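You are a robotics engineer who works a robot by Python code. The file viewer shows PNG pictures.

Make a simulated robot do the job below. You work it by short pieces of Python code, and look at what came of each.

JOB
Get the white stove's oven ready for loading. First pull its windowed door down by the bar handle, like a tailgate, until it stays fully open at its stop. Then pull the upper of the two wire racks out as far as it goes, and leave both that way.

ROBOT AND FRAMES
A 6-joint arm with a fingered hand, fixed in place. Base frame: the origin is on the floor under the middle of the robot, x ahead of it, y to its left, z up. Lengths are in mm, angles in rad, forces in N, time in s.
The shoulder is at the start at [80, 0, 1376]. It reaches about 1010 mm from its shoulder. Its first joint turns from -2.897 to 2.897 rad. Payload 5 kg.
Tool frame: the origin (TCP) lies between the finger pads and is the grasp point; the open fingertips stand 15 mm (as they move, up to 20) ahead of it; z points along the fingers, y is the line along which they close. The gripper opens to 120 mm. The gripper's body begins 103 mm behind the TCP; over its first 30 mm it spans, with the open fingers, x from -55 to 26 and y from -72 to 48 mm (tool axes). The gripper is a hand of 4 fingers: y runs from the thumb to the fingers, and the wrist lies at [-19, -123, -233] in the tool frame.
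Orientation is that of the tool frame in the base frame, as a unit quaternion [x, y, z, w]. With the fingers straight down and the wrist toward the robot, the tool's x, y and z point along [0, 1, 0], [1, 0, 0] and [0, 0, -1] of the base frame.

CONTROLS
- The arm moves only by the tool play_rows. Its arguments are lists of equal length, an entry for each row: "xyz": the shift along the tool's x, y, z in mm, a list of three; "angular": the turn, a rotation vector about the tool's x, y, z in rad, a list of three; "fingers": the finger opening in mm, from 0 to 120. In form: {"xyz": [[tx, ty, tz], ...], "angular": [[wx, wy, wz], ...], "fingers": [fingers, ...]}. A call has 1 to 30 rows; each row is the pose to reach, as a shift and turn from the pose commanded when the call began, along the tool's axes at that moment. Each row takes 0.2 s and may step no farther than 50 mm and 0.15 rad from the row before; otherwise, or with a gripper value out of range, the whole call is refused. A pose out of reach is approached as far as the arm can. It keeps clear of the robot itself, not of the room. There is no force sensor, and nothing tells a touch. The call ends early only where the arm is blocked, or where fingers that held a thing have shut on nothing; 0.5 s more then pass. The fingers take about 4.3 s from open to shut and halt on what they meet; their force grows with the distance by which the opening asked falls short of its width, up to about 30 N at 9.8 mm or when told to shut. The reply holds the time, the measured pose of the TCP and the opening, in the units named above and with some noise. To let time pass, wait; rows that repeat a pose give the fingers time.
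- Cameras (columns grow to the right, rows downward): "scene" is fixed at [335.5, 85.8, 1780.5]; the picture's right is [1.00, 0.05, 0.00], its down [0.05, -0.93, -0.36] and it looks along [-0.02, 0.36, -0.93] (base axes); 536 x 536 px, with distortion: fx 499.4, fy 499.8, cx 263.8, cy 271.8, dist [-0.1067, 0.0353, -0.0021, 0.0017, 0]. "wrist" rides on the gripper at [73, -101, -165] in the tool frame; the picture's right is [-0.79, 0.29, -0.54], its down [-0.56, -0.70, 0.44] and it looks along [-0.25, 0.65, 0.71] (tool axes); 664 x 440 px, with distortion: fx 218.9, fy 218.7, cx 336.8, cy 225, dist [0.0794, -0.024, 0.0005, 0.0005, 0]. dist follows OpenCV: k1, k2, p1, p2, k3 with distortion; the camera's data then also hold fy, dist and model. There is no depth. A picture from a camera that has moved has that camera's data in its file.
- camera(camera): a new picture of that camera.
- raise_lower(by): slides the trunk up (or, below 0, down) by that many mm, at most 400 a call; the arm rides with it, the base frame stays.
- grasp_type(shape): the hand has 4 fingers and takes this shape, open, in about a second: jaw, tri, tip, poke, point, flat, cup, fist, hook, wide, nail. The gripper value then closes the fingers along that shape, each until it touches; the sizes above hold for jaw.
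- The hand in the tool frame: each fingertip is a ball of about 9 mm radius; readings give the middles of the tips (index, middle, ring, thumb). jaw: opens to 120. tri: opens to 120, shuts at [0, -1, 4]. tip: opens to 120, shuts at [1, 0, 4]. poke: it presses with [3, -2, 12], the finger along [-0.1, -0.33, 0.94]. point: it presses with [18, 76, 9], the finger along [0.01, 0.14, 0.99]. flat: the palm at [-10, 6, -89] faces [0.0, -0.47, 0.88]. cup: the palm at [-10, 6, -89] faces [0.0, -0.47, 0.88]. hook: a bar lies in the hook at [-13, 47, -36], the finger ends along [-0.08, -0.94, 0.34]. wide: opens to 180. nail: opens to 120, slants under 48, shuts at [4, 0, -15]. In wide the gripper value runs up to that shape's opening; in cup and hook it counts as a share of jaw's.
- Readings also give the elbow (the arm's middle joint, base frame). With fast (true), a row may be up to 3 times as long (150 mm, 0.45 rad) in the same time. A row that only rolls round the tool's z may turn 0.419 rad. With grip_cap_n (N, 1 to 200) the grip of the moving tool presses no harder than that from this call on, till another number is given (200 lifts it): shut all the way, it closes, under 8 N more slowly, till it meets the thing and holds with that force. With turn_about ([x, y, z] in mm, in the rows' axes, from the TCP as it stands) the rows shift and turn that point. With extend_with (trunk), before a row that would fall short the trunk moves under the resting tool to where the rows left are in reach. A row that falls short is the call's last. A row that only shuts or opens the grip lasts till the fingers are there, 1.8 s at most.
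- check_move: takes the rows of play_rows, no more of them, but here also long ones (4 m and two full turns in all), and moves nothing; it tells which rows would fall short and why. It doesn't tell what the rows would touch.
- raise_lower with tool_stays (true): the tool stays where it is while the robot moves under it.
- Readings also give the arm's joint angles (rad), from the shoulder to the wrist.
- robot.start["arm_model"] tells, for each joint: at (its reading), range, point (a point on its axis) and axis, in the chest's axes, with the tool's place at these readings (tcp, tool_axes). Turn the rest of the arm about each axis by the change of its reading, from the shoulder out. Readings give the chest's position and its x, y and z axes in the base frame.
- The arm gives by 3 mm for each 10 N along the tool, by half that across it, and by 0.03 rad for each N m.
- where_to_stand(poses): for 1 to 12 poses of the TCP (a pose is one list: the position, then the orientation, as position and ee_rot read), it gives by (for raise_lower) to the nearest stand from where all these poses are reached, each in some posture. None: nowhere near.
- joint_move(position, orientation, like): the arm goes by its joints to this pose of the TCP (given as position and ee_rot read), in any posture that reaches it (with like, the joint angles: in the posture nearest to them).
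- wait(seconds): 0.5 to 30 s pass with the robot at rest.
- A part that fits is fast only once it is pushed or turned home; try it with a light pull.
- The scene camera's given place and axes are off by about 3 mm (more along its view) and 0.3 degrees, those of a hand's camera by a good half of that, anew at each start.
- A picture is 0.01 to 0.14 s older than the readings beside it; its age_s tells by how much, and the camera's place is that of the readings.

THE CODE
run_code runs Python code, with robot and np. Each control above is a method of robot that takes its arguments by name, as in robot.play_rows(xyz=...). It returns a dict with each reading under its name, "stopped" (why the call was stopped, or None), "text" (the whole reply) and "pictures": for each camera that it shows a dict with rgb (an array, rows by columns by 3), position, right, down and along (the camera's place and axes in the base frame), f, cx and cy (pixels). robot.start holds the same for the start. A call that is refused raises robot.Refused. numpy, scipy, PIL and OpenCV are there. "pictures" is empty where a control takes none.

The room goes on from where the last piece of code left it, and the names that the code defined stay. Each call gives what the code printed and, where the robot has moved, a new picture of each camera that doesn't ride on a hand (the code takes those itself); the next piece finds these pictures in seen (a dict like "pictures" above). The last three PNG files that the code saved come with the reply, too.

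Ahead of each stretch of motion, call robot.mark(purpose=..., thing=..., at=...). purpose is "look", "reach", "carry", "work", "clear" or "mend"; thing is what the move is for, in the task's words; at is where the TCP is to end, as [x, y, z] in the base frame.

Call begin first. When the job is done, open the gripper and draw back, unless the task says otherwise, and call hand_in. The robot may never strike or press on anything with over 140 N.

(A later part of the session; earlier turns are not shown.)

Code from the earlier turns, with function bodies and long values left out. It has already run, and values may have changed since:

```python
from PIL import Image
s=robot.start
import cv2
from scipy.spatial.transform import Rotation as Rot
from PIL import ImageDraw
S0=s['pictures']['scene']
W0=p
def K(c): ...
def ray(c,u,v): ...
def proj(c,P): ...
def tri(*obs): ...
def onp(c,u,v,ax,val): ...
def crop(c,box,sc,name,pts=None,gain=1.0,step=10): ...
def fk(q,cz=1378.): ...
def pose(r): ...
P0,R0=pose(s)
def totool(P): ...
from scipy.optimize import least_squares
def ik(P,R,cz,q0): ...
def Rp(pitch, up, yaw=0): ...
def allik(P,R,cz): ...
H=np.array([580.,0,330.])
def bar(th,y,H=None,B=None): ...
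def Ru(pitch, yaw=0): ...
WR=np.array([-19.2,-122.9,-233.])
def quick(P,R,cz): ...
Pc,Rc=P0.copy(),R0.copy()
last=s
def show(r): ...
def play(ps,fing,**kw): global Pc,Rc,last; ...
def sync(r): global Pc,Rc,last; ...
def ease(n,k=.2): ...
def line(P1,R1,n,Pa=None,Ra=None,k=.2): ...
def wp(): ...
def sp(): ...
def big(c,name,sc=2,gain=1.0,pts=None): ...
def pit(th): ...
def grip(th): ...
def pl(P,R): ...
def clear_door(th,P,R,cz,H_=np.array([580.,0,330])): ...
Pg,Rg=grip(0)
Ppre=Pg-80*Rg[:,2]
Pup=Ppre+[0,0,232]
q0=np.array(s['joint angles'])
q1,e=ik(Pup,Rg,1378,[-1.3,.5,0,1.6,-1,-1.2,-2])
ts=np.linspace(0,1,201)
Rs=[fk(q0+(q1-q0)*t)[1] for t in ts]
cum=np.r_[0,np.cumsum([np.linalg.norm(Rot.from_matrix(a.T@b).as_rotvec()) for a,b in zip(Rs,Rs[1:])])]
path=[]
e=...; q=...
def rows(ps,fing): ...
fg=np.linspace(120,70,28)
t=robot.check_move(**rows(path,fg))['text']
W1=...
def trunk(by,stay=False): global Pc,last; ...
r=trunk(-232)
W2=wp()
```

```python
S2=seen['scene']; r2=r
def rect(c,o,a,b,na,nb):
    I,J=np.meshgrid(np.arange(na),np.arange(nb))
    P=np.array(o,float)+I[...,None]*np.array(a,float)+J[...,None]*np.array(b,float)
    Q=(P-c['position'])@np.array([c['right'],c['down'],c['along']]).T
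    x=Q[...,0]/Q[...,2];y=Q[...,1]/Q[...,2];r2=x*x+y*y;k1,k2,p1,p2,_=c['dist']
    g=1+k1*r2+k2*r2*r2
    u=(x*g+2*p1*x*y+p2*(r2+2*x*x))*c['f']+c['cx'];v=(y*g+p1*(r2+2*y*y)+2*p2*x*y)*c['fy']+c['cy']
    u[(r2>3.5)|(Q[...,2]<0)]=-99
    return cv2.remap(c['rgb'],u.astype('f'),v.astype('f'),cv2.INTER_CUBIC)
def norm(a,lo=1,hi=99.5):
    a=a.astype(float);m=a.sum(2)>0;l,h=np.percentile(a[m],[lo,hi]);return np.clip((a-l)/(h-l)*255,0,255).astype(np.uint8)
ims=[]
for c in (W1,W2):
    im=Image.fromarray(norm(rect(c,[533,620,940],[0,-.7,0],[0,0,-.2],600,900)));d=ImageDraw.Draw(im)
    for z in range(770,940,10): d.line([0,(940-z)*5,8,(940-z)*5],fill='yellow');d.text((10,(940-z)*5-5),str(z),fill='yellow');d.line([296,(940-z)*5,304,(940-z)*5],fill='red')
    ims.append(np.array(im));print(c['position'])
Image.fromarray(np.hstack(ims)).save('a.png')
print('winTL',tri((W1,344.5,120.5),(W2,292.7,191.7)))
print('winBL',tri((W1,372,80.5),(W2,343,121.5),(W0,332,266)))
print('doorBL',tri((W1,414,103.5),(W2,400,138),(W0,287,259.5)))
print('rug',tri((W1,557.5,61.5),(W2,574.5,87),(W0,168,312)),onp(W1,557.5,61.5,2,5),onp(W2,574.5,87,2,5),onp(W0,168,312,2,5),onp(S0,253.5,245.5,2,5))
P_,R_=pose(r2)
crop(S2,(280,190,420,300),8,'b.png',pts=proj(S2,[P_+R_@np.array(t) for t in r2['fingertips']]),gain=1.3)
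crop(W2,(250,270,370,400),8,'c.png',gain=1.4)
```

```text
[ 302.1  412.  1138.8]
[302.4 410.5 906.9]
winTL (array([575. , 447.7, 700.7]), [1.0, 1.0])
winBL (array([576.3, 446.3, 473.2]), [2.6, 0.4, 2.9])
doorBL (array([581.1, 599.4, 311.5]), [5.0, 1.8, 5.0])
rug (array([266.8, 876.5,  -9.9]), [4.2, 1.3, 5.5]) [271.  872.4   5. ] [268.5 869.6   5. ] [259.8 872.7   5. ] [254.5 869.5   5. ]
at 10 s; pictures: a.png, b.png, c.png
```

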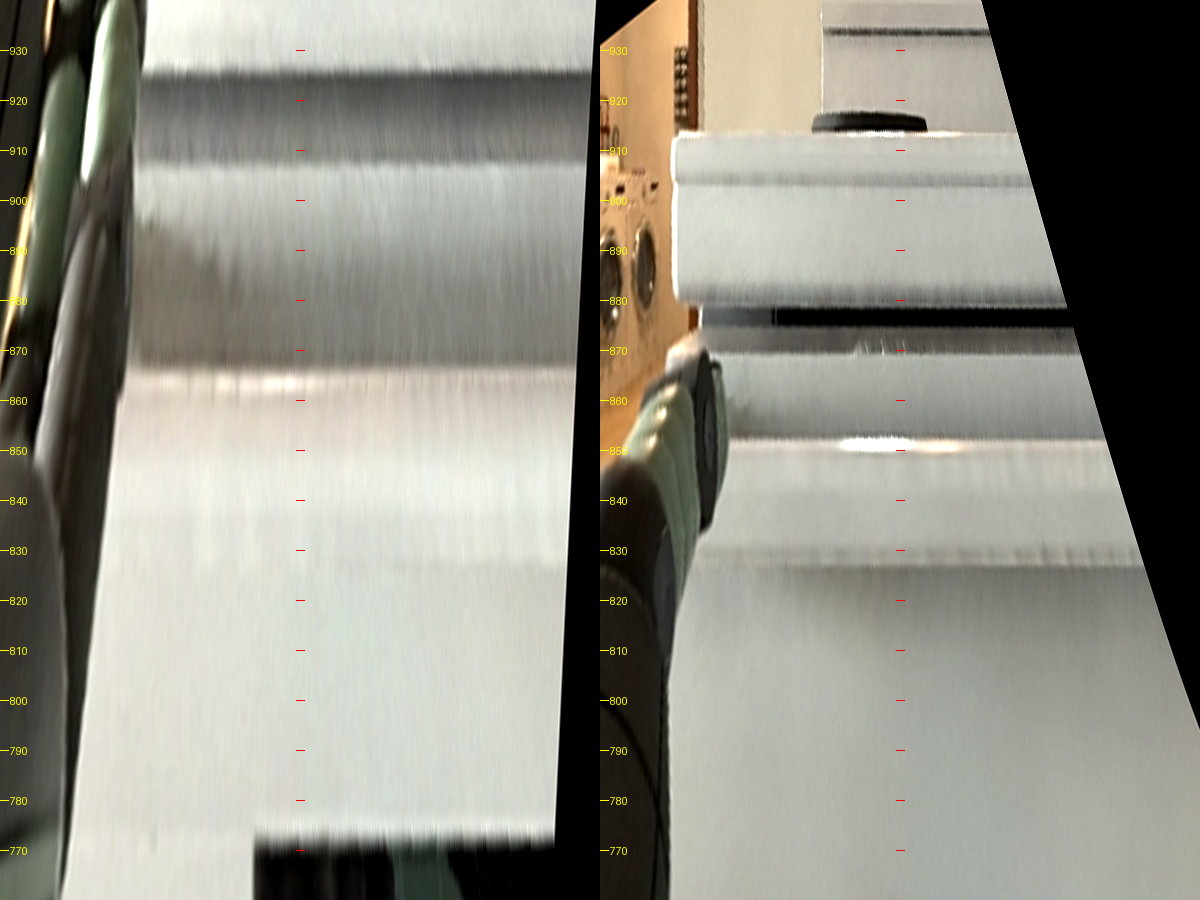

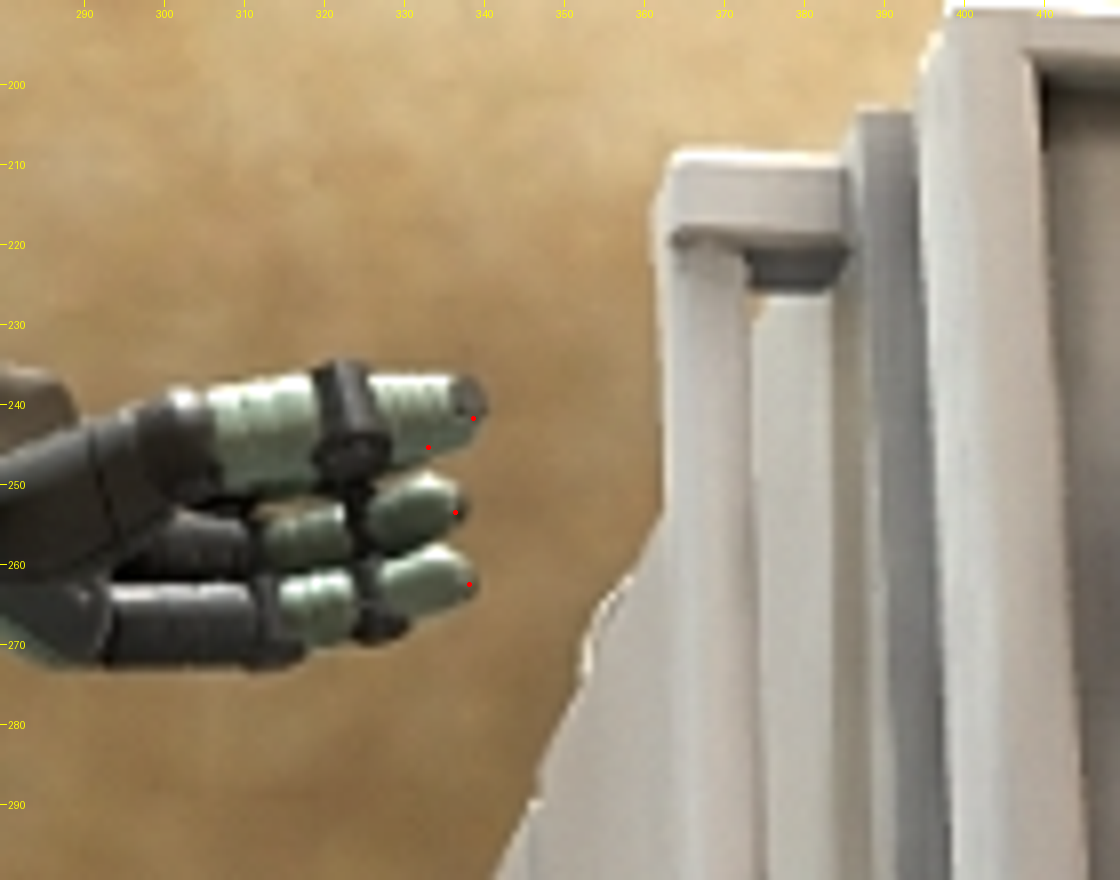

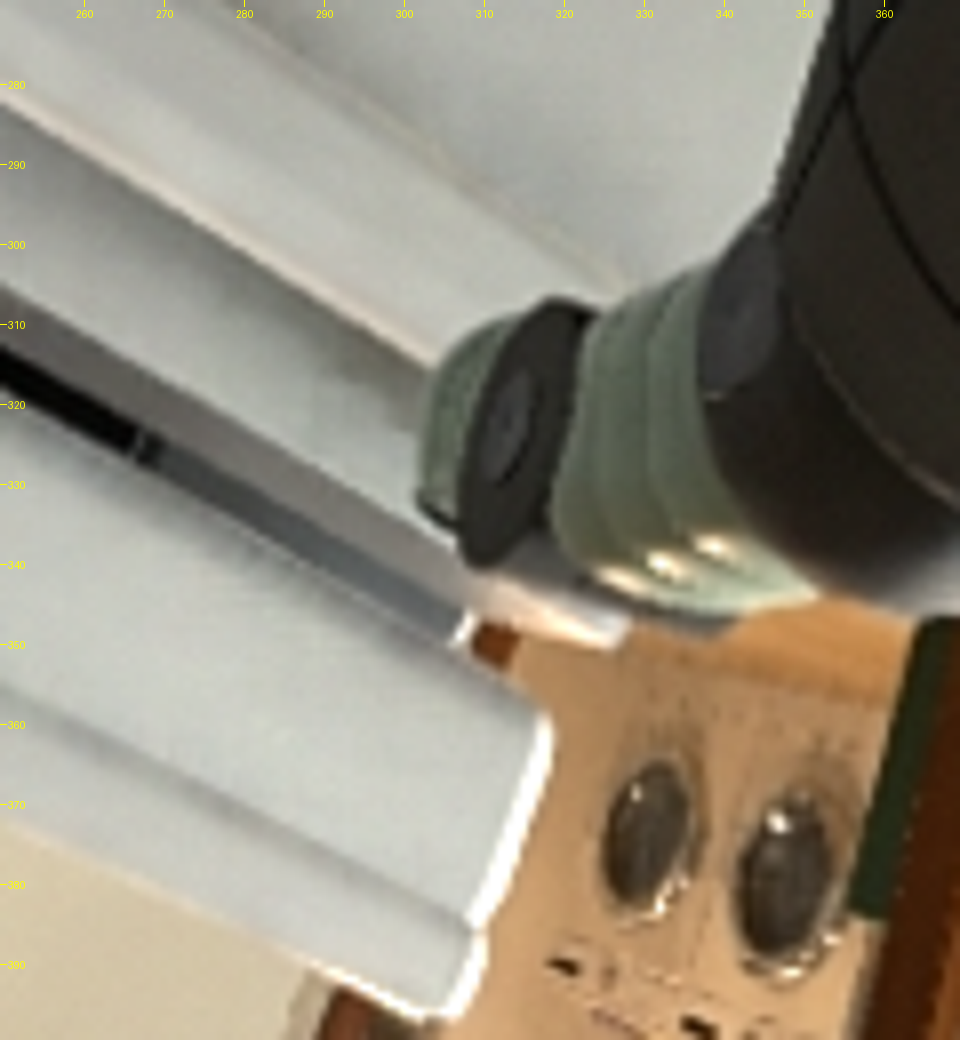

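```python
B0=np.array([538.,0,836.5]);OFF=np.array([0,0,-14.])
def clear_door(th,P,R,cz):
    D,a,E=quick(P,R,cz)
    if E is None: return D,a,np.nan
    Sh=np.array([80,0,cz-4.]);W=P+R@WR
    sph=[(Sh+(E-Sh)*t,r) for t,r in zip(np.linspace(0,1,11),[75,70,65,60,56,56,56,56,56,58,68])]+[(E+(W-E)*t,52) for t in np.linspace(.2,1,5)]
    best=1e9
    for c,r in sph:
        c=H+Rot.from_euler('y',th,degrees=True).apply(c-H)
        d=np.linalg.norm(c-np.clip(c,[574,-135,316],[621,600,862]))-r;best=min(best,d)
    return D,a,best
def pit(th): return np.interp(th,[0,15,30,45,60,75,95],[-6,-14,-21,-27,-30,-24,-24])
for H in (np.array([574.,0,316]),np.array([597.,0,339]),np.array([620.,0,316])):
  print(H)
  for cz in (880,910,940,970,1000):
    print(cz,' | '.join('%d: %.0f %.2f c%.0f'%((th,)+clear_door(th,*grip(th),cz)) for th in (0,30,50,55,60,65,70,75,80)))
```

```text
[574.   0. 316.]
880 0: 555 1.79 c225 | 30: 514 1.77 c160 | 50: 589 1.84 c60 | 55: 616 1.87 c44 | 60: 645 1.90 c34 | 65: 670 1.91 c28 | 70: 694 1.91 c25 | 75: 719 1.87 c39 | 80: 750 1.78 c108
910 0: 553 1.76 c225 | 30: 520 1.75 c166 | 50: 602 1.84 c63 | 55: 631 1.87 c48 | 60: 661 1.89 c41 | 65: 686 1.90 c29 | 70: 712 1.88 c41 | 75: 738 1.83 c72 | 80: 769 9.00 cnan
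940 0: 552 1.72 c225 | 30: 528 1.74 c171 | 50: 617 1.83 c67 | 55: 646 1.86 c54 | 60: 678 1.88 c41 | 65: 704 1.88 c44 | 70: 730 1.84 c65 | 75: 757 9.00 cnan | 80: 790 9.00 cnan
970 0: 553 1.69 c225 | 30: 537 1.72 c175 | 50: 632 1.82 c72 | 55: 663 1.85 c56 | 60: 696 1.86 c48 | 65: 723 1.85 c65 | 70: 750 1.77 c121 | 75: 777 9.00 cnan | 80: 810 9.00 cnan
1000 0: 556 1.65 c225 | 30: 548 1.70 c176 | 50: 649 1.81 c76 | 55: 681 1.83 c57 | 60: 715 1.84 c67 | 65: 742 1.80 c100 | 70: 770 9.00 cnan | 75: 798 9.00 cnan | 80: 832 9.00 cnan
[597.   0. 339.]
880 0: 555 1.79 c225 | 30: 514 1.74 c175 | 50: 586 1.80 c81 | 55: 611 1.82 c65 | 60: 640 1.84 c54 | 65: 662 1.86 c45 | 70: 685 1.85 c40 | 75: 708 1.82 c50 | 80: 738 1.77 c87
910 0: 553 1.76 c225 | 30: 521 1.73 c181 | 50: 600 1.79 c83 | 55: 627 1.82 c69 | 60: 656 1.83 c59 | 65: 680 1.84 c46 | 70: 703 1.83 c55 | 75: 728 1.79 c75 | 80: 758 9.00 cnan
940 0: 552 1.72 c225 | 30: 529 1.71 c185 | 50: 615 1.79 c86 | 55: 643 1.81 c73 | 60: 674 1.82 c57 | 65: 698 1.82 c58 | 70: 722 1.80 c75 | 75: 747 1.72 c123 | 80: 779 9.00 cnan
970 0: 553 1.69 c225 | 30: 539 1.69 c186 | 50: 631 1.78 c90 | 55: 660 1.80 c72 | 60: 692 1.81 c64 | 65: 717 1.80 c78 | 70: 742 1.75 c111 | 75: 768 9.00 cnan | 80: 800 9.00 cnan
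1000 0: 556 1.65 c225 | 30: 550 1.67 c187 | 50: 648 1.76 c90 | 55: 678 1.78 c73 | 60: 711 1.79 c81 | 65: 737 1.76 c106 | 70: 763 9.00 cnan | 75: 789 9.00 cnan | 80: 822 9.00 cnan
[620.   0. 316.]
880 0: 555 1.79 c225 | 30: 518 1.75 c170 | 50: 600 1.81 c76 | 55: 629 1.83 c62 | 60: 659 1.85 c54 | 65: 684 1.85 c44 | 70: 710 1.83 c57 | 75: 735 1.77 c86 | 80: 767 9.00 cnan
910 0: 553 1.76 c225 | 30: 525 1.73 c176 | 50: 615 1.80 c79 | 55: 645 1.82 c67 | 60: 677 1.84 c53 | 65: 703 1.83 c58 | 70: 729 1.79 c80 | 75: 755 9.00 cnan | 80: 788 9.00 cnan
940 0: 552 1.72 c225 | 30: 534 1.71 c180 | 50: 631 1.79 c83 | 55: 662 1.81 c67 | 60: 695 1.82 c61 | 65: 722 1.80 c80 | 70: 749 1.73 c130 | 75: 776 9.00 cnan | 80: 809 9.00 cnan
970 0: 553 1.69 c225 | 30: 545 1.69 c180 | 50: 647 1.78 c85 | 55: 680 1.80 c68 | 60: 714 1.80 c80 | 65: 742 1.76 c113 | 70: 769 9.00 cnan | 75: 797 9.00 cnan | 80: 831 9.00 cnan
1000 0: 556 1.65 c225 | 30: 557 1.67 c180 | 50: 665 1.77 c83 | 55: 699 1.78 c80 | 60: 734 1.77 c109 | 65: 762 9.00 cnan | 70: 790 9.00 cnan | 75: 819 9.00 cnan | 80: 854 9.00 cnan
at 10 s; pictures: none, as the robot has not moved
```

```python
H=np.array([592.,0,328])
r=trunk(-241,True)
W3=wp()
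im=Image.fromarray(norm(rect(W3,[538,620,940],[0,-.7,0],[0,0,-.2],600,900)));d=ImageDraw.Draw(im)
for z in range(770,940,10): d.text((10,(940-z)*5-5),str(z),fill='yellow');d.line([296,(940-z)*5,304,(940-z)*5],fill='red')
im.save('a.png');print(W3['position'])
Pg,Rg=grip(0);print(Pg)
ps=[(Pg,Rg)]+[grip(t) for t in np.arange(3,76,3)]
print(robot.check_move(**rows(ps,0))['text'])
```

```text
t 14.0 stop None P [464.6 505.1 823.4] err [-1.43 -0.44  0.44] rot [-0.2   0.07 -0.26] gap 70.4
  q [-1.295, 0.771, 0.0, 1.861, -0.967, -1.862, -2.672] elbow [164.5, 300.0, 641.9] chest 908.8 tips [[7.8, 43.9, 5.0], [-13.6, 44.2, 4.3], [-34.5, 45.3, -0.2], [-0.7, -45.0, 4.4]]
[302.3 410.7 908.7]
[551.79 516.95 837.95]
every row is in reach
fingertips at the last pose, as now bent (base frame): [[122.0, 509.0, 375.0], [119.0, 531.0, 374.0], [112.0, 551.0, 369.0], [84.0, 517.0, 455.0]]
at 14 s; pictures: scene, a.png
```

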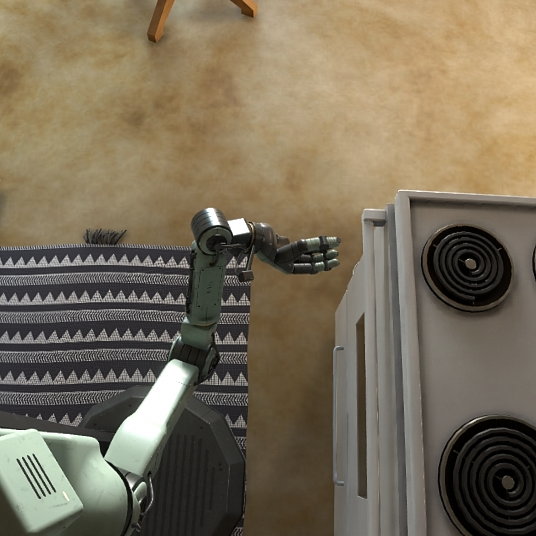

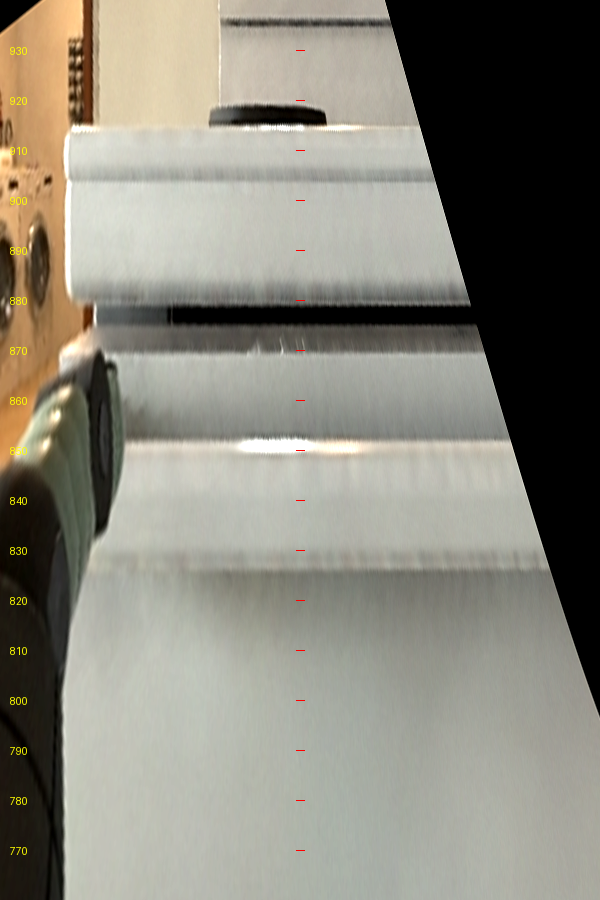

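```python
B0=np.array([538.,0,837.5]);YG=511
Pg,Rg=grip(0)
robot.mark(purpose='reach',thing='oven door bar handle',at=Pg.round().tolist())
r=play(line(Pg+[1,0,0],Rg,8,k=.35),np.linspace(68,46,8))
W4=wp();big(W4,'w.png',pts=proj(W4,[bar(0,y) for y in range(300,601,50)]))
S4=sp();crop(S4,(300,190,420,290),9,'b.png',gain=1.3)
im=Image.fromarray(norm(rect(W4,[538,620,940],[0,-.7,0],[0,0,-.2],600,900)));d=ImageDraw.Draw(im)
for z in range(770,940,10): d.text((10,(940-z)*5-5),str(z),fill='yellow');d.line([296,(940-z)*5,304,(940-z)*5],fill='red')
im.save('a.png');print(W4['position'])
```

```text
t 15.9 stop None P [551.1 511.5 839.2] err [-1.69 -1.45  0.25] rot [-0.15  0.02 -0.2 ] gap 47.5
  q [-1.145, 0.857, 0.0, 1.716, -0.84, -1.766, -2.674] elbow [216.1, 303.9, 665.8] chest 908.9 tips [[8.2, 32.5, 5.6], [-14.9, 31.7, 4.3], [-34.7, 32.7, -0.2], [0.1, -33.1, 3.4]]
[388.4 418.9 924.4]
at 16 s; pictures: scene, w.png, b.png, a.png
```

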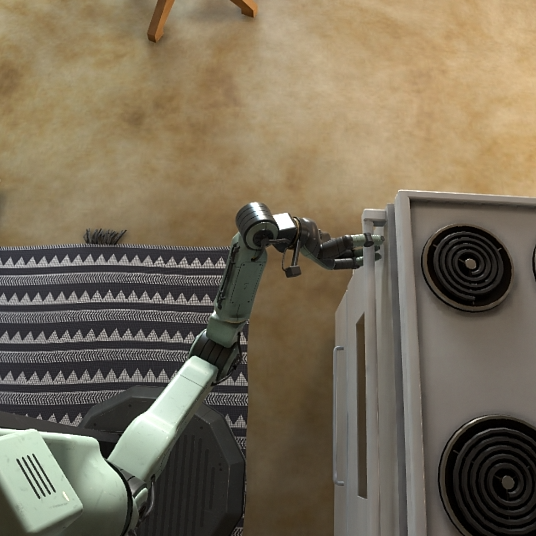

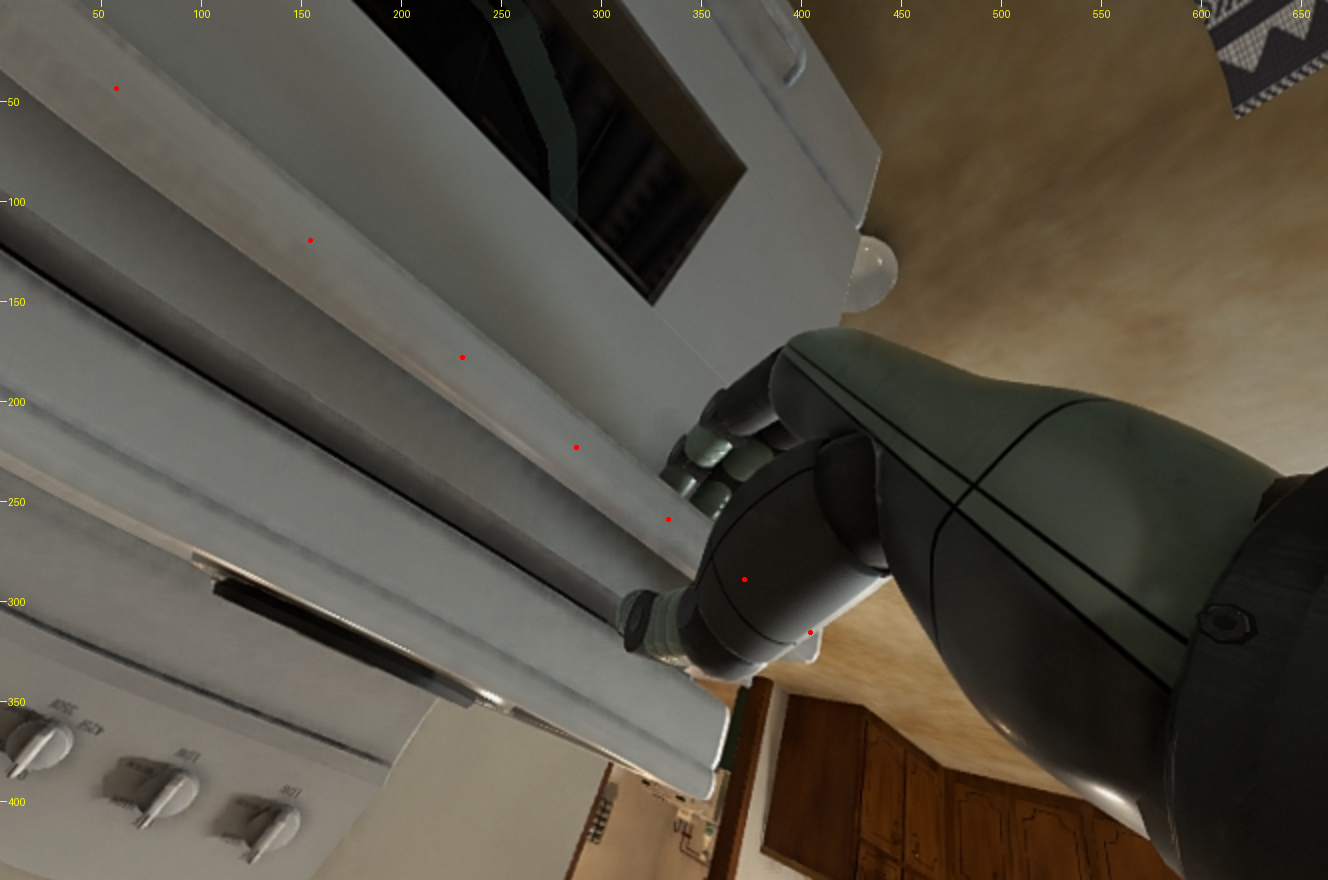

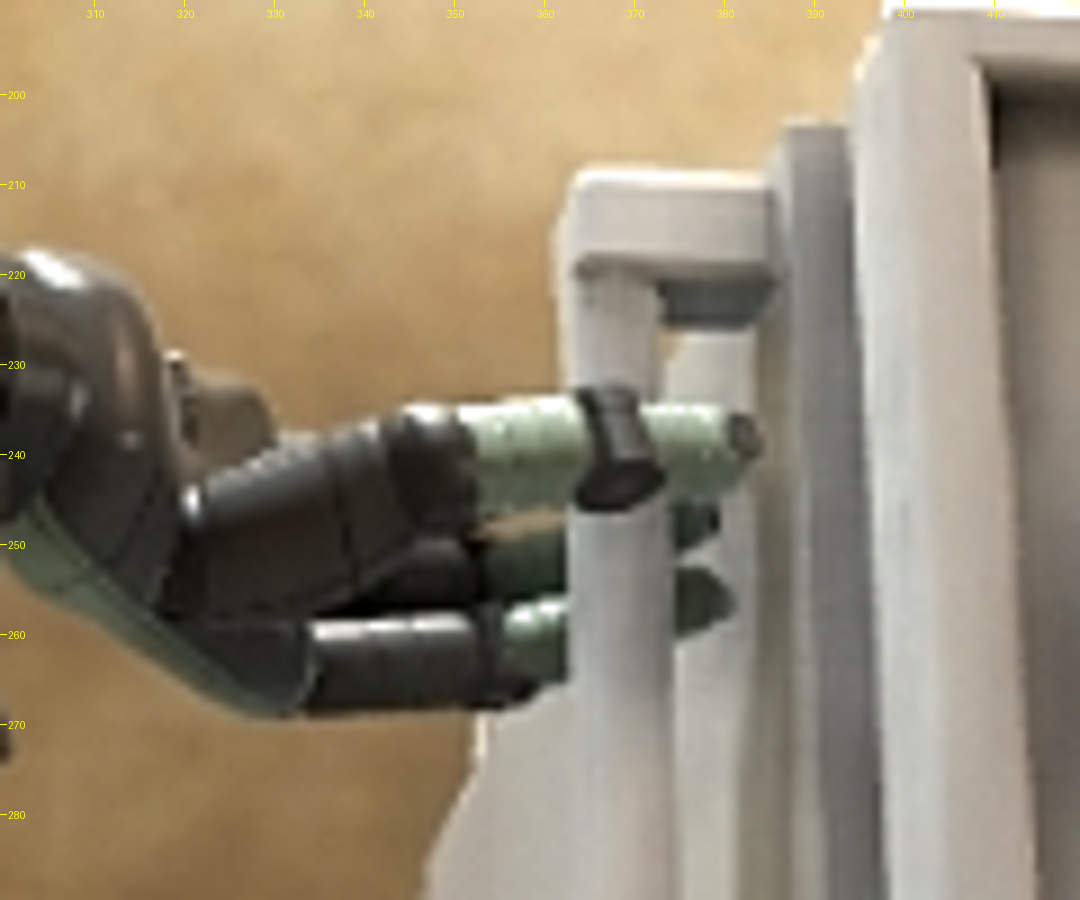

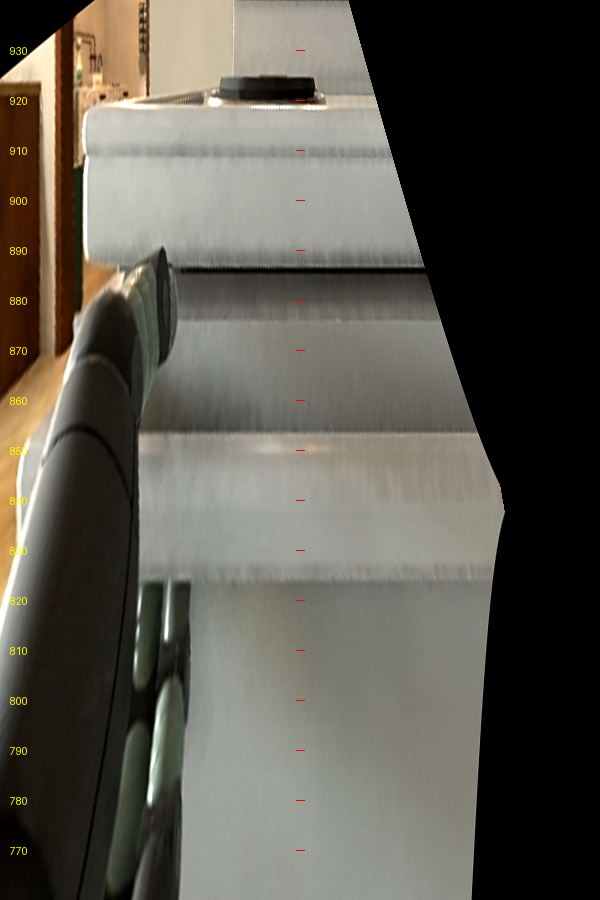

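```python
r=play([(Pc,Rc)],0)
W5=wp();S5=sp()
crop(S5,(300,190,420,290),7,'b.png',gain=1.3);crop(W5,(240,160,440,360),4,'w.png',gain=1.5)
```

```text
t 18.2 stop None P [556.4 511.3 842.2] err [ 3.61 -1.65  3.25] rot [ 0.01 -0.44 -0.42] gap 12.1
  q [-1.14, 0.86, 0.0, 1.709, -0.84, -1.756, -2.672] elbow [219.3, 301.4, 670.5] chest 909.0 tips [[6.9, 9.4, 3.0], [-14.5, 8.5, 2.5], [-36.5, 17.3, 0.0], [-0.2, -11.8, 2.0]]
at 18 s; pictures: scene, b.png, w.png
```

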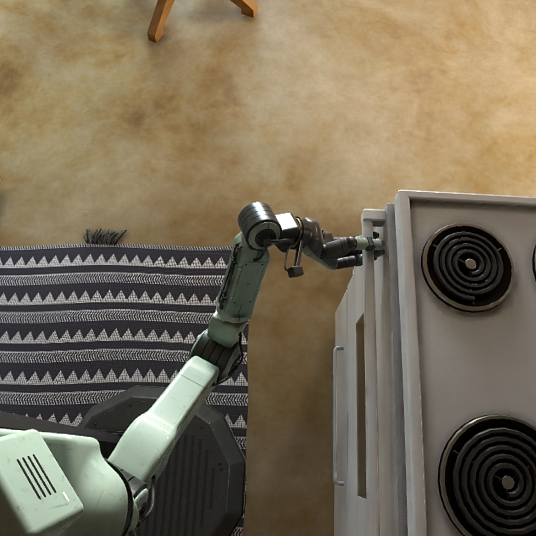

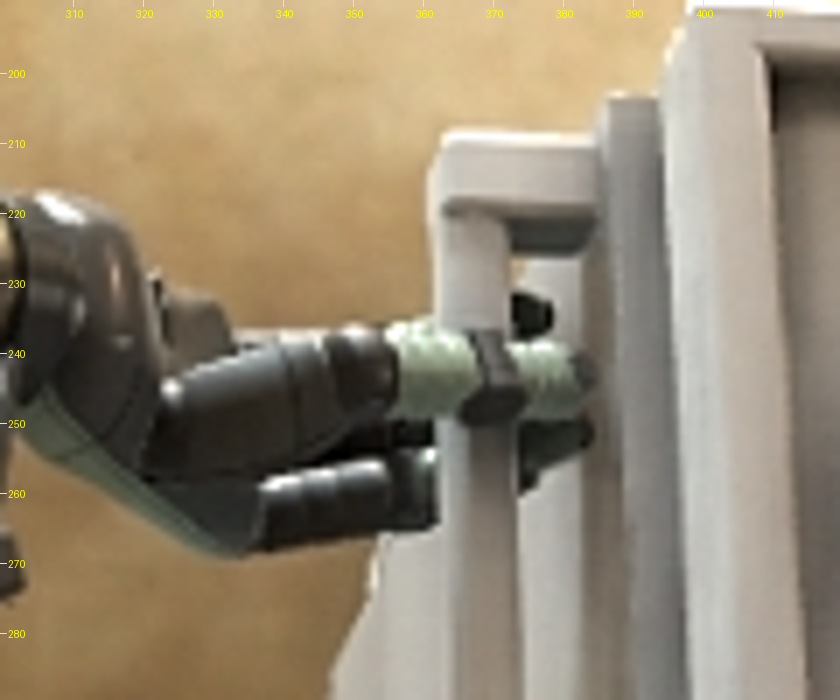

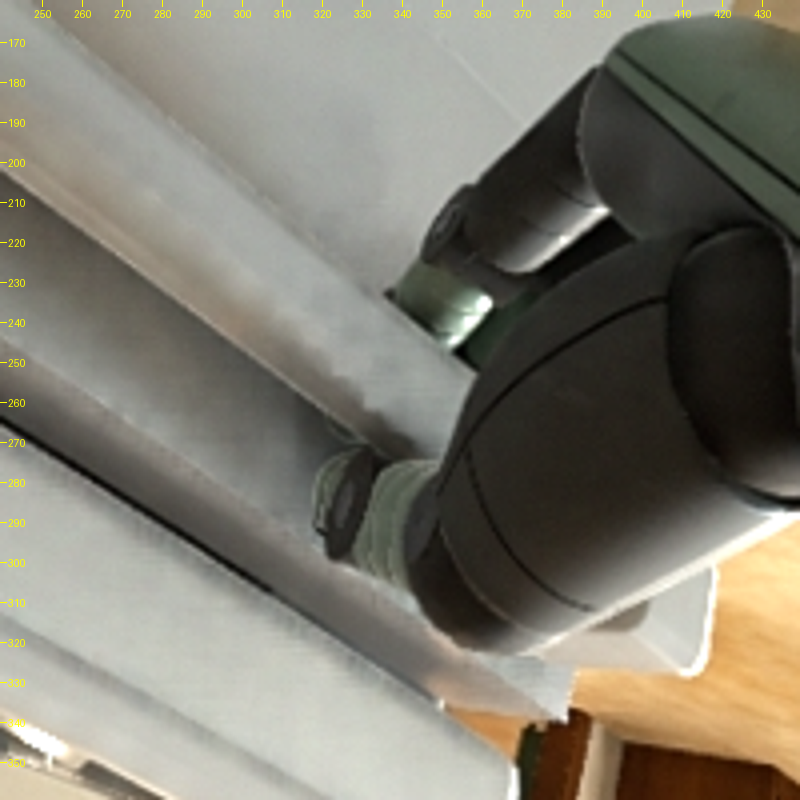

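```python
B0=np.array([538.,0,839.])
robot.mark(purpose='work',thing='oven door, pulled down by its bar handle',at=grip(90)[0].round().tolist())
def arc(a,b,n,k=.3):
    d=Pc-grip(a)[0]
    return [(grip(a+(b-a)*t)[0]+d*(1-min(1,2*t)),grip(a+(b-a)*t)[1]) for t in ease(n,k)]
r=play(arc(0,14,9),0); r6=r
W6=wp();S6=sp();big(W6,'w.png',pts=proj(W6,[bar(14,y) for y in range(300,601,50)]))
crop(S6,(250,190,410,330),6,'b.png',gain=1.3)
```

```text
t 20.6 stop None P [432.6 511.4 810.8] err [ 3.14 -1.55 -3.19] rot [-0.18 -0.07 -0.69] gap 10.1
  q [-1.382, 0.682, 0.0, 1.862, -1.1, -1.751, -2.606] elbow [133.9, 281.9, 615.1] chest 907.7 tips [[7.4, 10.3, 2.9], [-14.6, 8.4, 2.4], [-35.6, 16.8, -0.3], [0.5, -8.0, 0.1]]
at 21 s; pictures: scene, w.png, b.png
```

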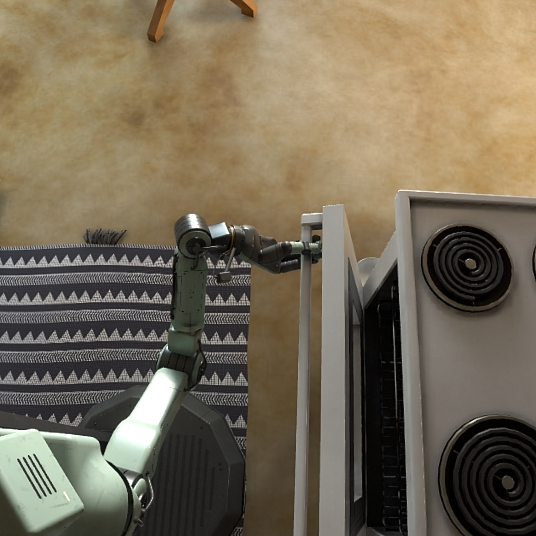

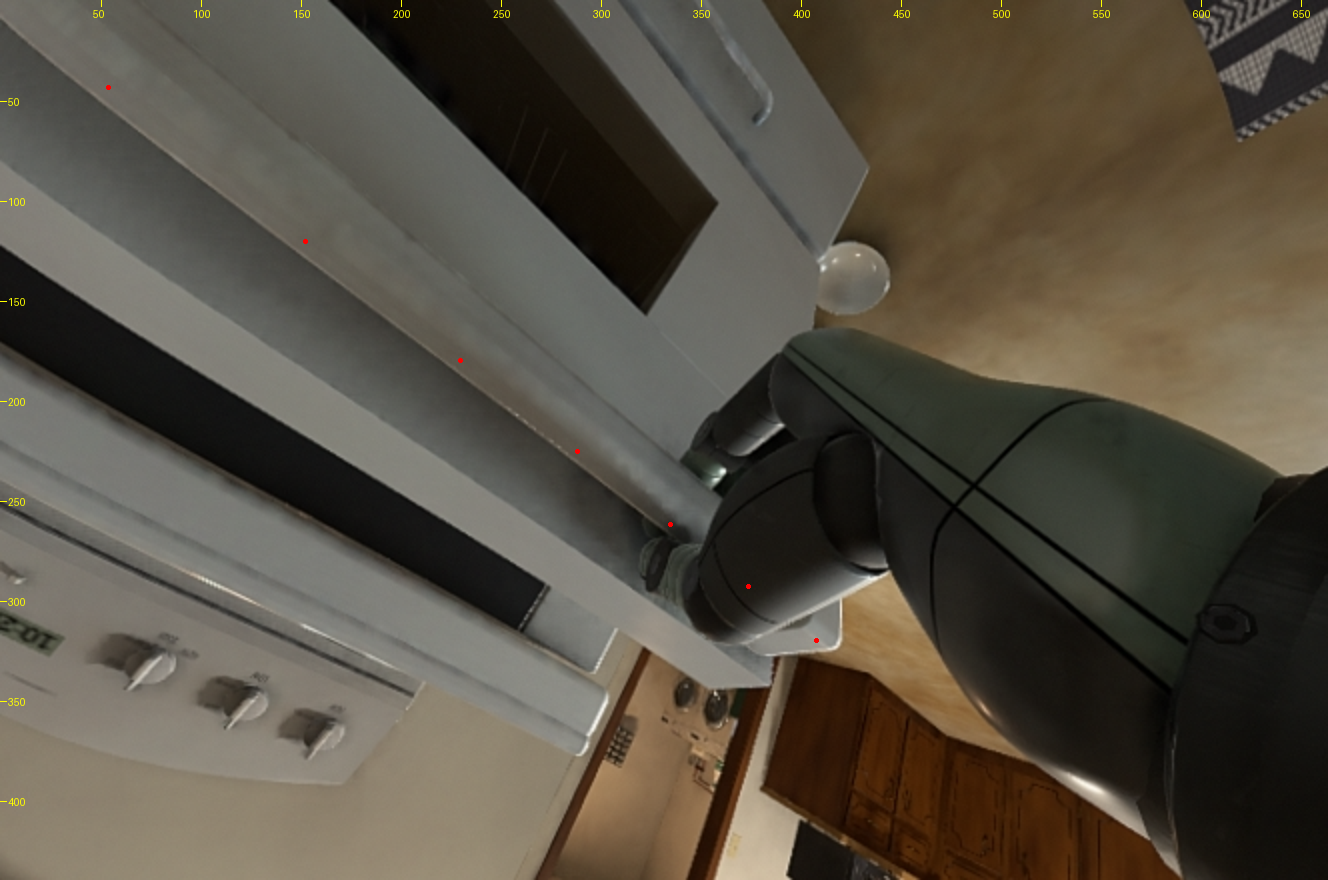

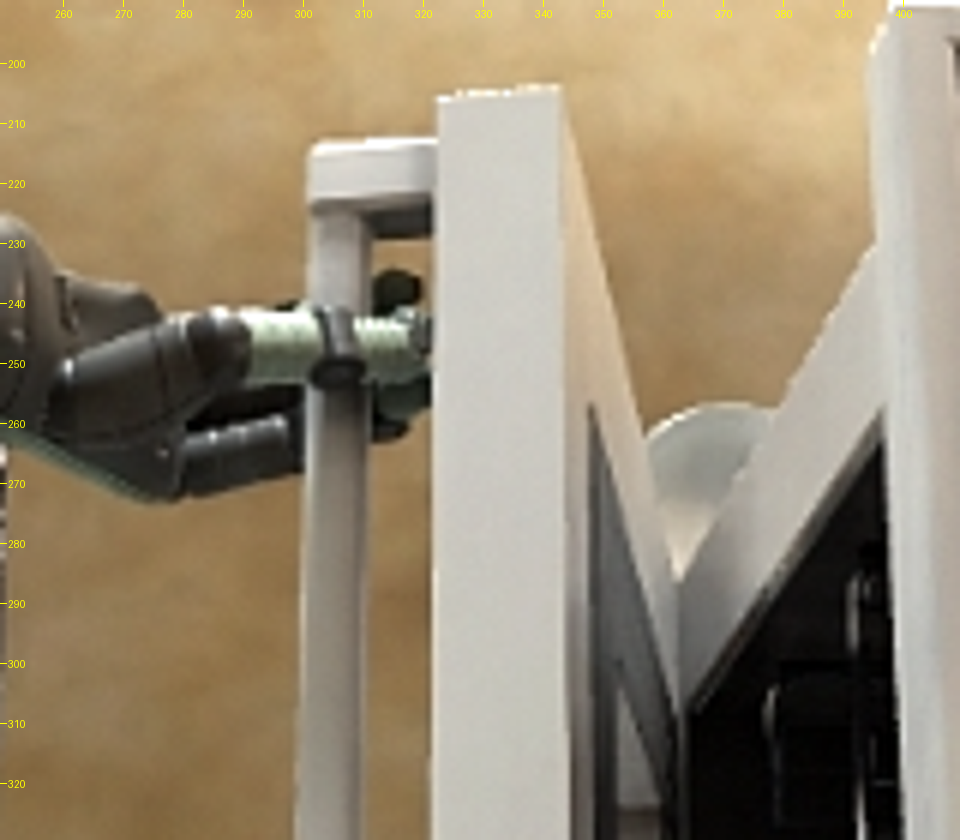

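```python
from scipy.signal import find_peaks
from scipy.ndimage import gaussian_filter1d
def prof(c,a0,a1,t0,t1,da=0.05):
    A=np.arange(a0,a1,da);T=np.linspace(t0,t1,80)
    D=np.stack(np.broadcast_arrays(np.cos(np.radians(A))[:,None],T[None,:],-np.sin(np.radians(A))[:,None]),-1)
    uv=proj(c,c['position']+300*D.reshape(-1,3)).reshape(len(A),len(T),2).astype('f')
    im=cv2.remap(c['rgb'],uv[...,0],uv[...,1],cv2.INTER_CUBIC).astype(float)
    return A,im
def edges(c,a0,a1,t0,t1,da=0.05,thr=8):
    A,im=prof(c,a0,a1,t0,t1,da);g=gaussian_filter1d(im.mean((1,2)),2,order=1)/da
    pk,_=find_peaks(np.abs(g),height=thr,prominence=thr*.7)
    return [(round(float(A[i]),2),int(g[i])) for i in pk]
def ang(c,P): return round(float(np.degrees(np.arctan2(c['position'][2]-P[2],P[0]-c['position'][0]))),2)
F=dict(bar=[538,0,839],T1=[576,0,863],T2=[622,0,863],WT=[575,0,701],WB=[575,0,475],DB=[575,0,316])
for nm,c,th in (('W1',W1,0),('W2',W2,0),('W4',W4,0),('W6',W6,13.7)):
    print(nm,{k:ang(c,bar(th,0,np.array([620.,0,320]),np.array(v,float))) for k,v in F.items()});print('   ',edges(c,2,80,-.22,-.02))
for nm,c,th in (('S0',S0,0),('S6',S6,13.7)):
    print(nm,{k:ang(c,bar(th,0,np.array([620.,0,320]),np.array(v,float))) for k,v in F.items()});print('   ',edges(c,70,90,.33,.42,.02,25))
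print(onp(S0,386.8,203,1,601),onp(S6,322.3,205.3,1,601),onp(S6,343,203.5,1,601),onp(S6,362.3,286,1,601))
```

```text
W1 {'bar': 51.8, 'T1': 45.2, 'T2': 40.77, 'WT': 58.06, 'WB': 67.65, 'DB': 71.65}
    [(2.15, -29), (5.05, 27), (6.3, 9), (8.1, -26), (9.05, -59), (9.35, 23), (14.45, -17), (15.7, -12), (16.0, 30), (16.3, -17), (17.2, -30), (18.7, -13), (21.25, 16), (22.3, 28), (25.15, -17), (28.45, -12), (32.5, 15), (34.4, 18), (36.3, 42), (37.0, 9), (37.9, 20), (39.15, -13), (39.55, 19), (42.7, -142), (44.0, 20), (45.1, 84), (46.9, -17), (49.75, 110), (51.45, 14), (52.5, -13), (57.4, 14), (57.85, -250), (58.3, 8), (64.25, 35), (67.4, 166), (70.9, -47), (71.35, 16), (72.05, -12), (73.85, 21), (74.45, -37), (75.4, -58)]
W2 {'bar': 16.08, 'T1': 9.12, 'T2': 7.82, 'WT': 37.06, 'WB': 57.74, 'DB': 65.23}
    [(6.05, -52), (7.05, -233), (7.95, 160), (9.25, 165), (9.65, -11), (12.95, -19), (13.35, 236), (13.9, -151), (14.3, 20), (15.8, -10), (18.35, -27), (19.1, -70), (22.4, 8), (36.5, 27), (37.0, -290), (37.5, 12), (40.75, 63), (41.25, -63), (53.7, 52), (57.65, 168), (58.1, -9), (64.15, -64), (64.85, 41), (66.7, -8), (68.5, 64), (68.85, -17), (69.45, -48), (71.7, -112)]
W4 {'bar': 29.72, 'T1': 18.12, 'T2': 14.73, 'WT': 50.13, 'WB': 67.45, 'DB': 72.95}
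    [(2.1, 196), (2.35, -182), (2.7, 11), (3.8, -9), (5.25, -34), (6.05, 51), (13.1, -35), (13.85, 18), (14.2, -241), (14.6, 112), (16.75, 29), (17.9, 40), (18.25, -9), (24.95, -12), (25.35, 113), (26.15, 25), (26.55, -27), (27.55, 9), (33.0, -21), (33.85, -59), (49.4, 21), (49.8, -274), (50.55, 48), (51.1, -42), (62.65, 38), (66.75, 46), (67.25, 163), (67.65, -9), (72.1, -40), (73.7, -13), (75.6, -14), (75.85, 8), (76.7, -20), (77.4, -38)]
W6 {'bar': 23.84, 'T1': 11.23, 'T2': 6.52, 'WT': 40.7, 'WB': 55.93, 'DB': 60.8}
    [(6.4, -16), (6.8, 333), (7.25, -17), (12.1, -92), (20.45, -12), (20.9, 126), (21.3, -33), (23.4, 12), (26.2, -8), (29.15, -23), (29.6, 22), (40.45, 23), (40.9, -280), (41.35, 15), (50.8, 34), (55.4, 151), (59.45, -96), (60.25, 44), (60.7, -11), (62.25, -16), (64.2, 50), (64.55, -10), (65.15, -43), (68.35, -61)]
S0 {'bar': 77.86, 'T1': 75.31, 'T2': 72.66, 'WT': 77.49, 'WB': 79.6, 'DB': 80.71}
    [(70.24, 101), (70.78, -72), (71.54, 178), (72.02, -100), (72.24, 218), (72.42, -30), (72.92, -32), (73.12, 257), (74.22, 69), (74.78, 42), (75.0, -447), (75.2, 66), (75.82, 170), (76.1, -156), (76.64, 181), (77.5, 25), (77.68, -206), (77.9, 94), (78.62, 34), (79.04, -37), (80.08, -36), (80.36, -80), (80.98, -36)]
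S6 {'bar': 85.2, 'T1': 83.16, 'T2': 80.39, 'WT': 82.21, 'WB': 81.22, 'DB': 80.69}
    [(70.24, 101), (70.78, -77), (71.54, 178), (72.02, -102), (72.24, 219), (72.42, -33), (72.9, -32), (73.12, 264), (74.22, 68), (74.8, 63), (75.0, -729), (75.24, 78), (75.66, 135), (75.86, -49), (76.06, 50), (79.12, 42), (79.72, -27), (80.08, -62), (80.68, -182), (80.92, 414), (81.12, -69), (81.4, 261), (81.58, -38), (83.9, 64), (84.06, -562), (84.24, 73), (84.56, -28), (85.3, 48), (85.46, -114), (85.66, 73), (86.52, 185), (86.7, -397), (87.08, 34), (88.68, -28)]
[565.3 601.  865.4] [433.  601.  841.6] [475.3 601.  853.8] [609.1 601.  348.2]
at 21 s; pictures: none, as the robot has not moved
```

```python
def angf(c,P): return np.degrees(np.arctan2(c['position'][2]-P[2],P[0]-c['position'][0]))
OBS=[(W1,0,dict(bar=51.57,T1=45.1,WT=57.85,WB=67.4)),(W2,0,dict(bar=16.22,T1=9.25,T2=7.95,WT=37.0,WB=57.65)),(W4,0,dict(bar=29.6,T1=17.9,T2=14.6,WT=49.8,WB=67.25)),
 (S0,0,dict(bar=78.36,T1=75.9,WB=80.08)),(W6,1,dict(bar=25.2,T1=12.1,T2=6.8,WT=40.9,WB=55.4)),(S6,1,dict(bar=86.08,T1=84.06,T2=81.4))]
names=['bar','T1','T2','WT','WB']
def fit(ths):
    n=len(ths)
    def f(x):
        Hh=np.array([x[0],0,x[1]]);Fp={k:np.array([x[2+2*i],0,x[3+2*i]]) for i,k in enumerate(names)};bw,bs=x[12:14];th=np.r_[0,x[14:14+n]];e=x[14+n:]
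        res=[(x[1]-322)/15,bw/.2,(bs-.35)/.3]+list(e/.12)
        for j,(c,i,o) in enumerate(OBS):
            sc=c['rgb'].shape[0]==536
            for k,a in o.items(): res.append((angf(c,bar(th[i],0,Hh,Fp[k]))+(bs if sc else bw+e[j])-a)/(.06 if sc else .12))
        return res
    x0=np.r_[610,320,np.array([[F[k][0],F[k][2]] for k in names]).ravel(),0,0,ths,np.zeros(len(OBS))]
    r=least_squares(f,x0);sd=np.sqrt(np.diag(np.linalg.inv(r.jac.T@r.jac)))
    print('H',r.x[:2],sd[:2],'F',r.x[2:12],'bias',r.x[12:14],'th',r.x[14:14+n],sd[14:14+n],'rms',np.sqrt(np.mean(np.square(r.fun))));return r.x
x=fit([14])
P_,R_=pose(r6);print(R_.T@(bar(x[14],YG-2,np.array([x[0],0,x[1]]),np.array([x[2],0,x[3]]))-P_))
```

```text
H [616.06 338.65] [4.08 7.31] F [539.92 838.43 577.23 863.06 622.62 863.38 577.45 700.7  578.92 472.31] bias [0.03 0.62] th [14.93] [0.23] rms 0.4645515384358063
[ -0.26   4.2  -20.55]
at 21 s; pictures: none, as the robot has not moved
```

```python
H=np.array([618.,0,333]);B0=np.array([539.5,0,838.5]);OFF=np.array([0,1,-18.]);YG=510.5
print(grip(15)[0]-Pc)
r=play(arc(15,44,13,.25),0); r7=r
W7=wp();S7=sp();big(W7,'w.png',pts=proj(W7,[bar(44,y) for y in range(300,601,50)]))
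F=dict(bar=[539.5,0,838.5],T1=[577,0,863],T2=[622.5,0,863],WT=[577,0,701],WB=[578,0,472.5])
print({k:ang(W7,bar(44,0,H,np.array(v,float))) for k,v in F.items()});print('   ',edges(W7,-15,60,-.22,-.02))
print({k:round(ang(S7,bar(44,0,H,np.array(v,float)))+.6,2) for k,v in F.items()});print('   ',edges(S7,90,102,.2,.3,.02,25))
```

```text
[-1.07  0.06 -7.75]
t 23.7 stop None P [222.1 510.1 653.9] err [-3.77 -2.91  2.93] rot [ 0.07 -0.89 -1.02] gap 12.0
  q [-1.808, 0.391, 0.0, 1.607, -1.473, -1.768, -2.042] elbow [32.8, 184.2, 540.7] chest 909.2 tips [[3.9, 10.3, 3.1], [-14.4, 9.3, 2.5], [-36.1, 16.4, 0.1], [-0.7, -4.8, -0.8]]
{'bar': 9.67, 'T1': -4.56, 'T2': -12.14, 'WT': 19.15, 'WB': 30.37}
    [(-11.95, -20), (-11.55, 392), (-11.15, -18), (-3.6, 11), (-3.15, -211), (-2.7, 8), (6.95, -16), (7.4, 219), (7.8, -101), (11.1, -10), (13.75, -16), (15.6, 9), (15.95, -13), (18.9, 10), (19.35, -146), (19.8, 27), (20.4, -21), (21.65, 48), (25.05, 39), (29.5, 31), (31.75, -12), (32.55, -73), (32.9, 11), (33.15, -10), (33.55, 64), (37.95, -17), (38.4, 125), (39.4, -65), (48.25, -180), (48.65, 10)]
{'bar': 96.87, 'T1': 96.61, 'T2': 95.03, 'WT': 90.72, 'WB': 84.09}
    [(91.76, -57), (91.98, 599), (92.2, -48), (95.22, 262), (95.42, -26), (96.46, 55), (96.68, -585), (96.92, 153), (97.36, 44), (97.54, -328), (97.74, 58), (98.06, -59), (98.44, -34), (98.74, 58), (99.1, 55), (99.28, 39), (99.4, -74), (99.52, 29), (99.64, -80), (99.82, 32), (99.98, -81), (100.12, 80), (100.28, -31), (100.44, 79), (100.58, -38), (100.72, 55), (100.9, -61), (101.16, -44), (101.42, -54), (101.58, 37), (101.88, 67)]
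at 24 s; pictures: scene, w.png
```

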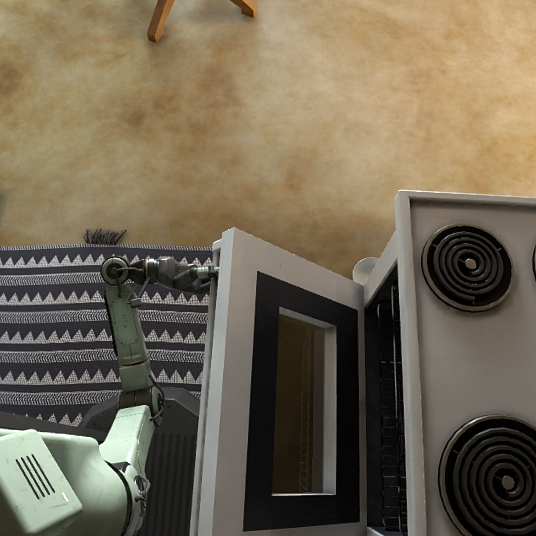

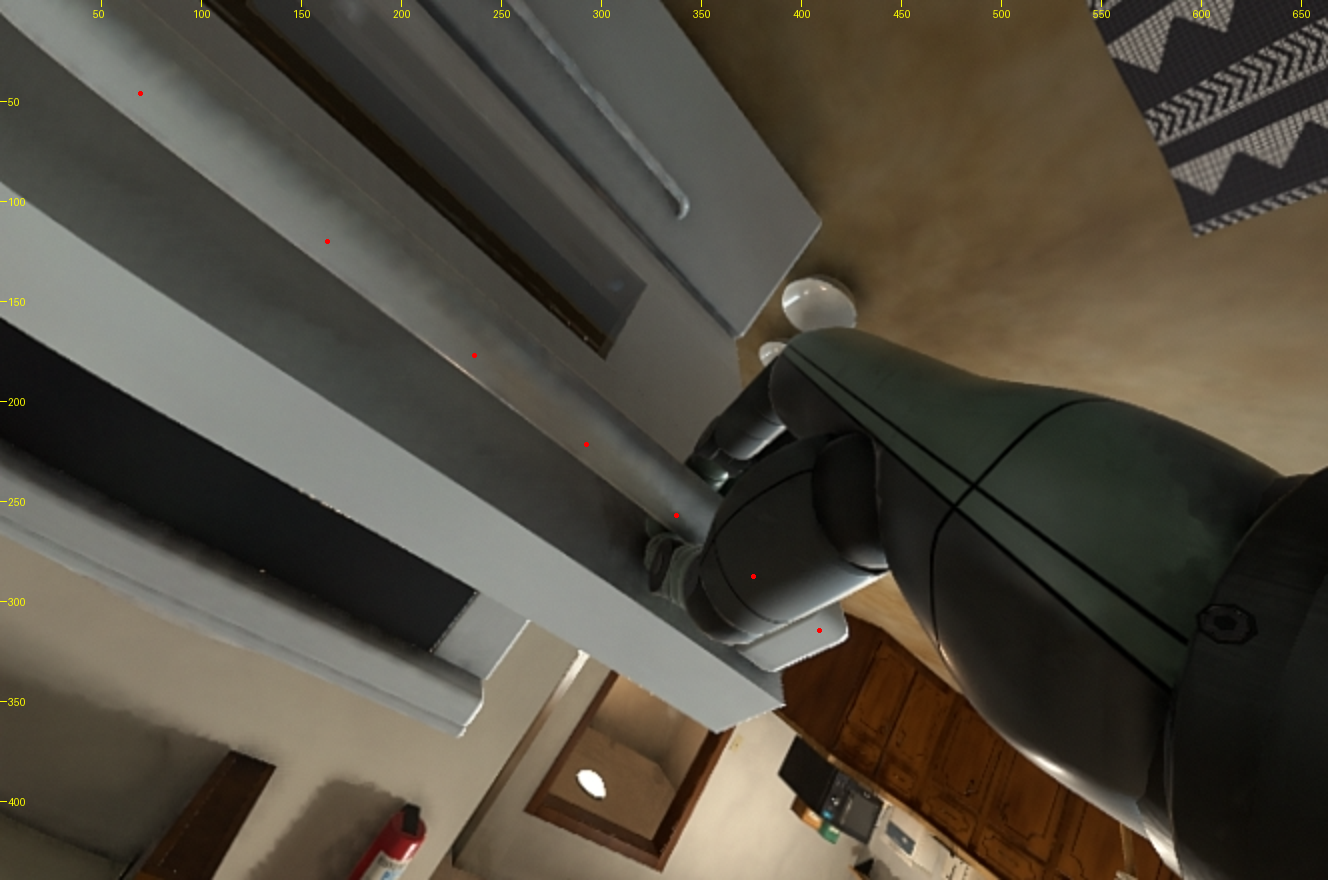

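```python
OBS+=[(W7,2,dict(bar=11.75,T1=-3.15,T2=-11.55,WT=19.35,WB=29.5)),(S7,2,dict(bar=97.0,T1=96.7,T2=95.22))]
x=fit([15,44])
H=np.array([x[0],0,x[1]]);B0=np.array([x[2],0,x[3]])
P_,R_=pose(r7);print(R_.T@(bar(x[15],YG-2)-P_))
print(bar(80,0),bar(85,0),bar(90,0))
print(' | '.join('%d: %.0f %.2f c%.0f'%((th,)+clear_door(th,*grip(th),909)) for th in (45,50,55,60,65,70,72,75,80)))
print(onp(S7,235,227.5,1,601),onp(S7,362.3,286,1,601))
crop(S7,(330,230,430,536),4,'a.png',gain=3)
```

```text
H [610.74 347.46] [2.12 2.63] F [538.27 838.83 576.6  862.7  622.1  862.81 575.62 701.55 576.82 473.9 ] bias [-0.06  0.55] th [15.22 46.05] [0.12 0.25] rms 0.5676793179147631
[ -1.15   8.48 -21.79]
[114.25   0.   361.41] [114.92   0.   318.09] [119.36   0.   274.99]
45: 570 1.75 c111 | 50: 594 1.78 c92 | 55: 621 1.80 c77 | 60: 650 1.81 c66 | 65: 673 1.82 c53 | 70: 697 1.81 c61 | 72: 706 1.79 c66 | 75: 721 1.77 c77 | 80: 751 9.00 cnan
[240.2 601.  713.5] [609.1 601.  348.2]
at 24 s; pictures: a.png
```

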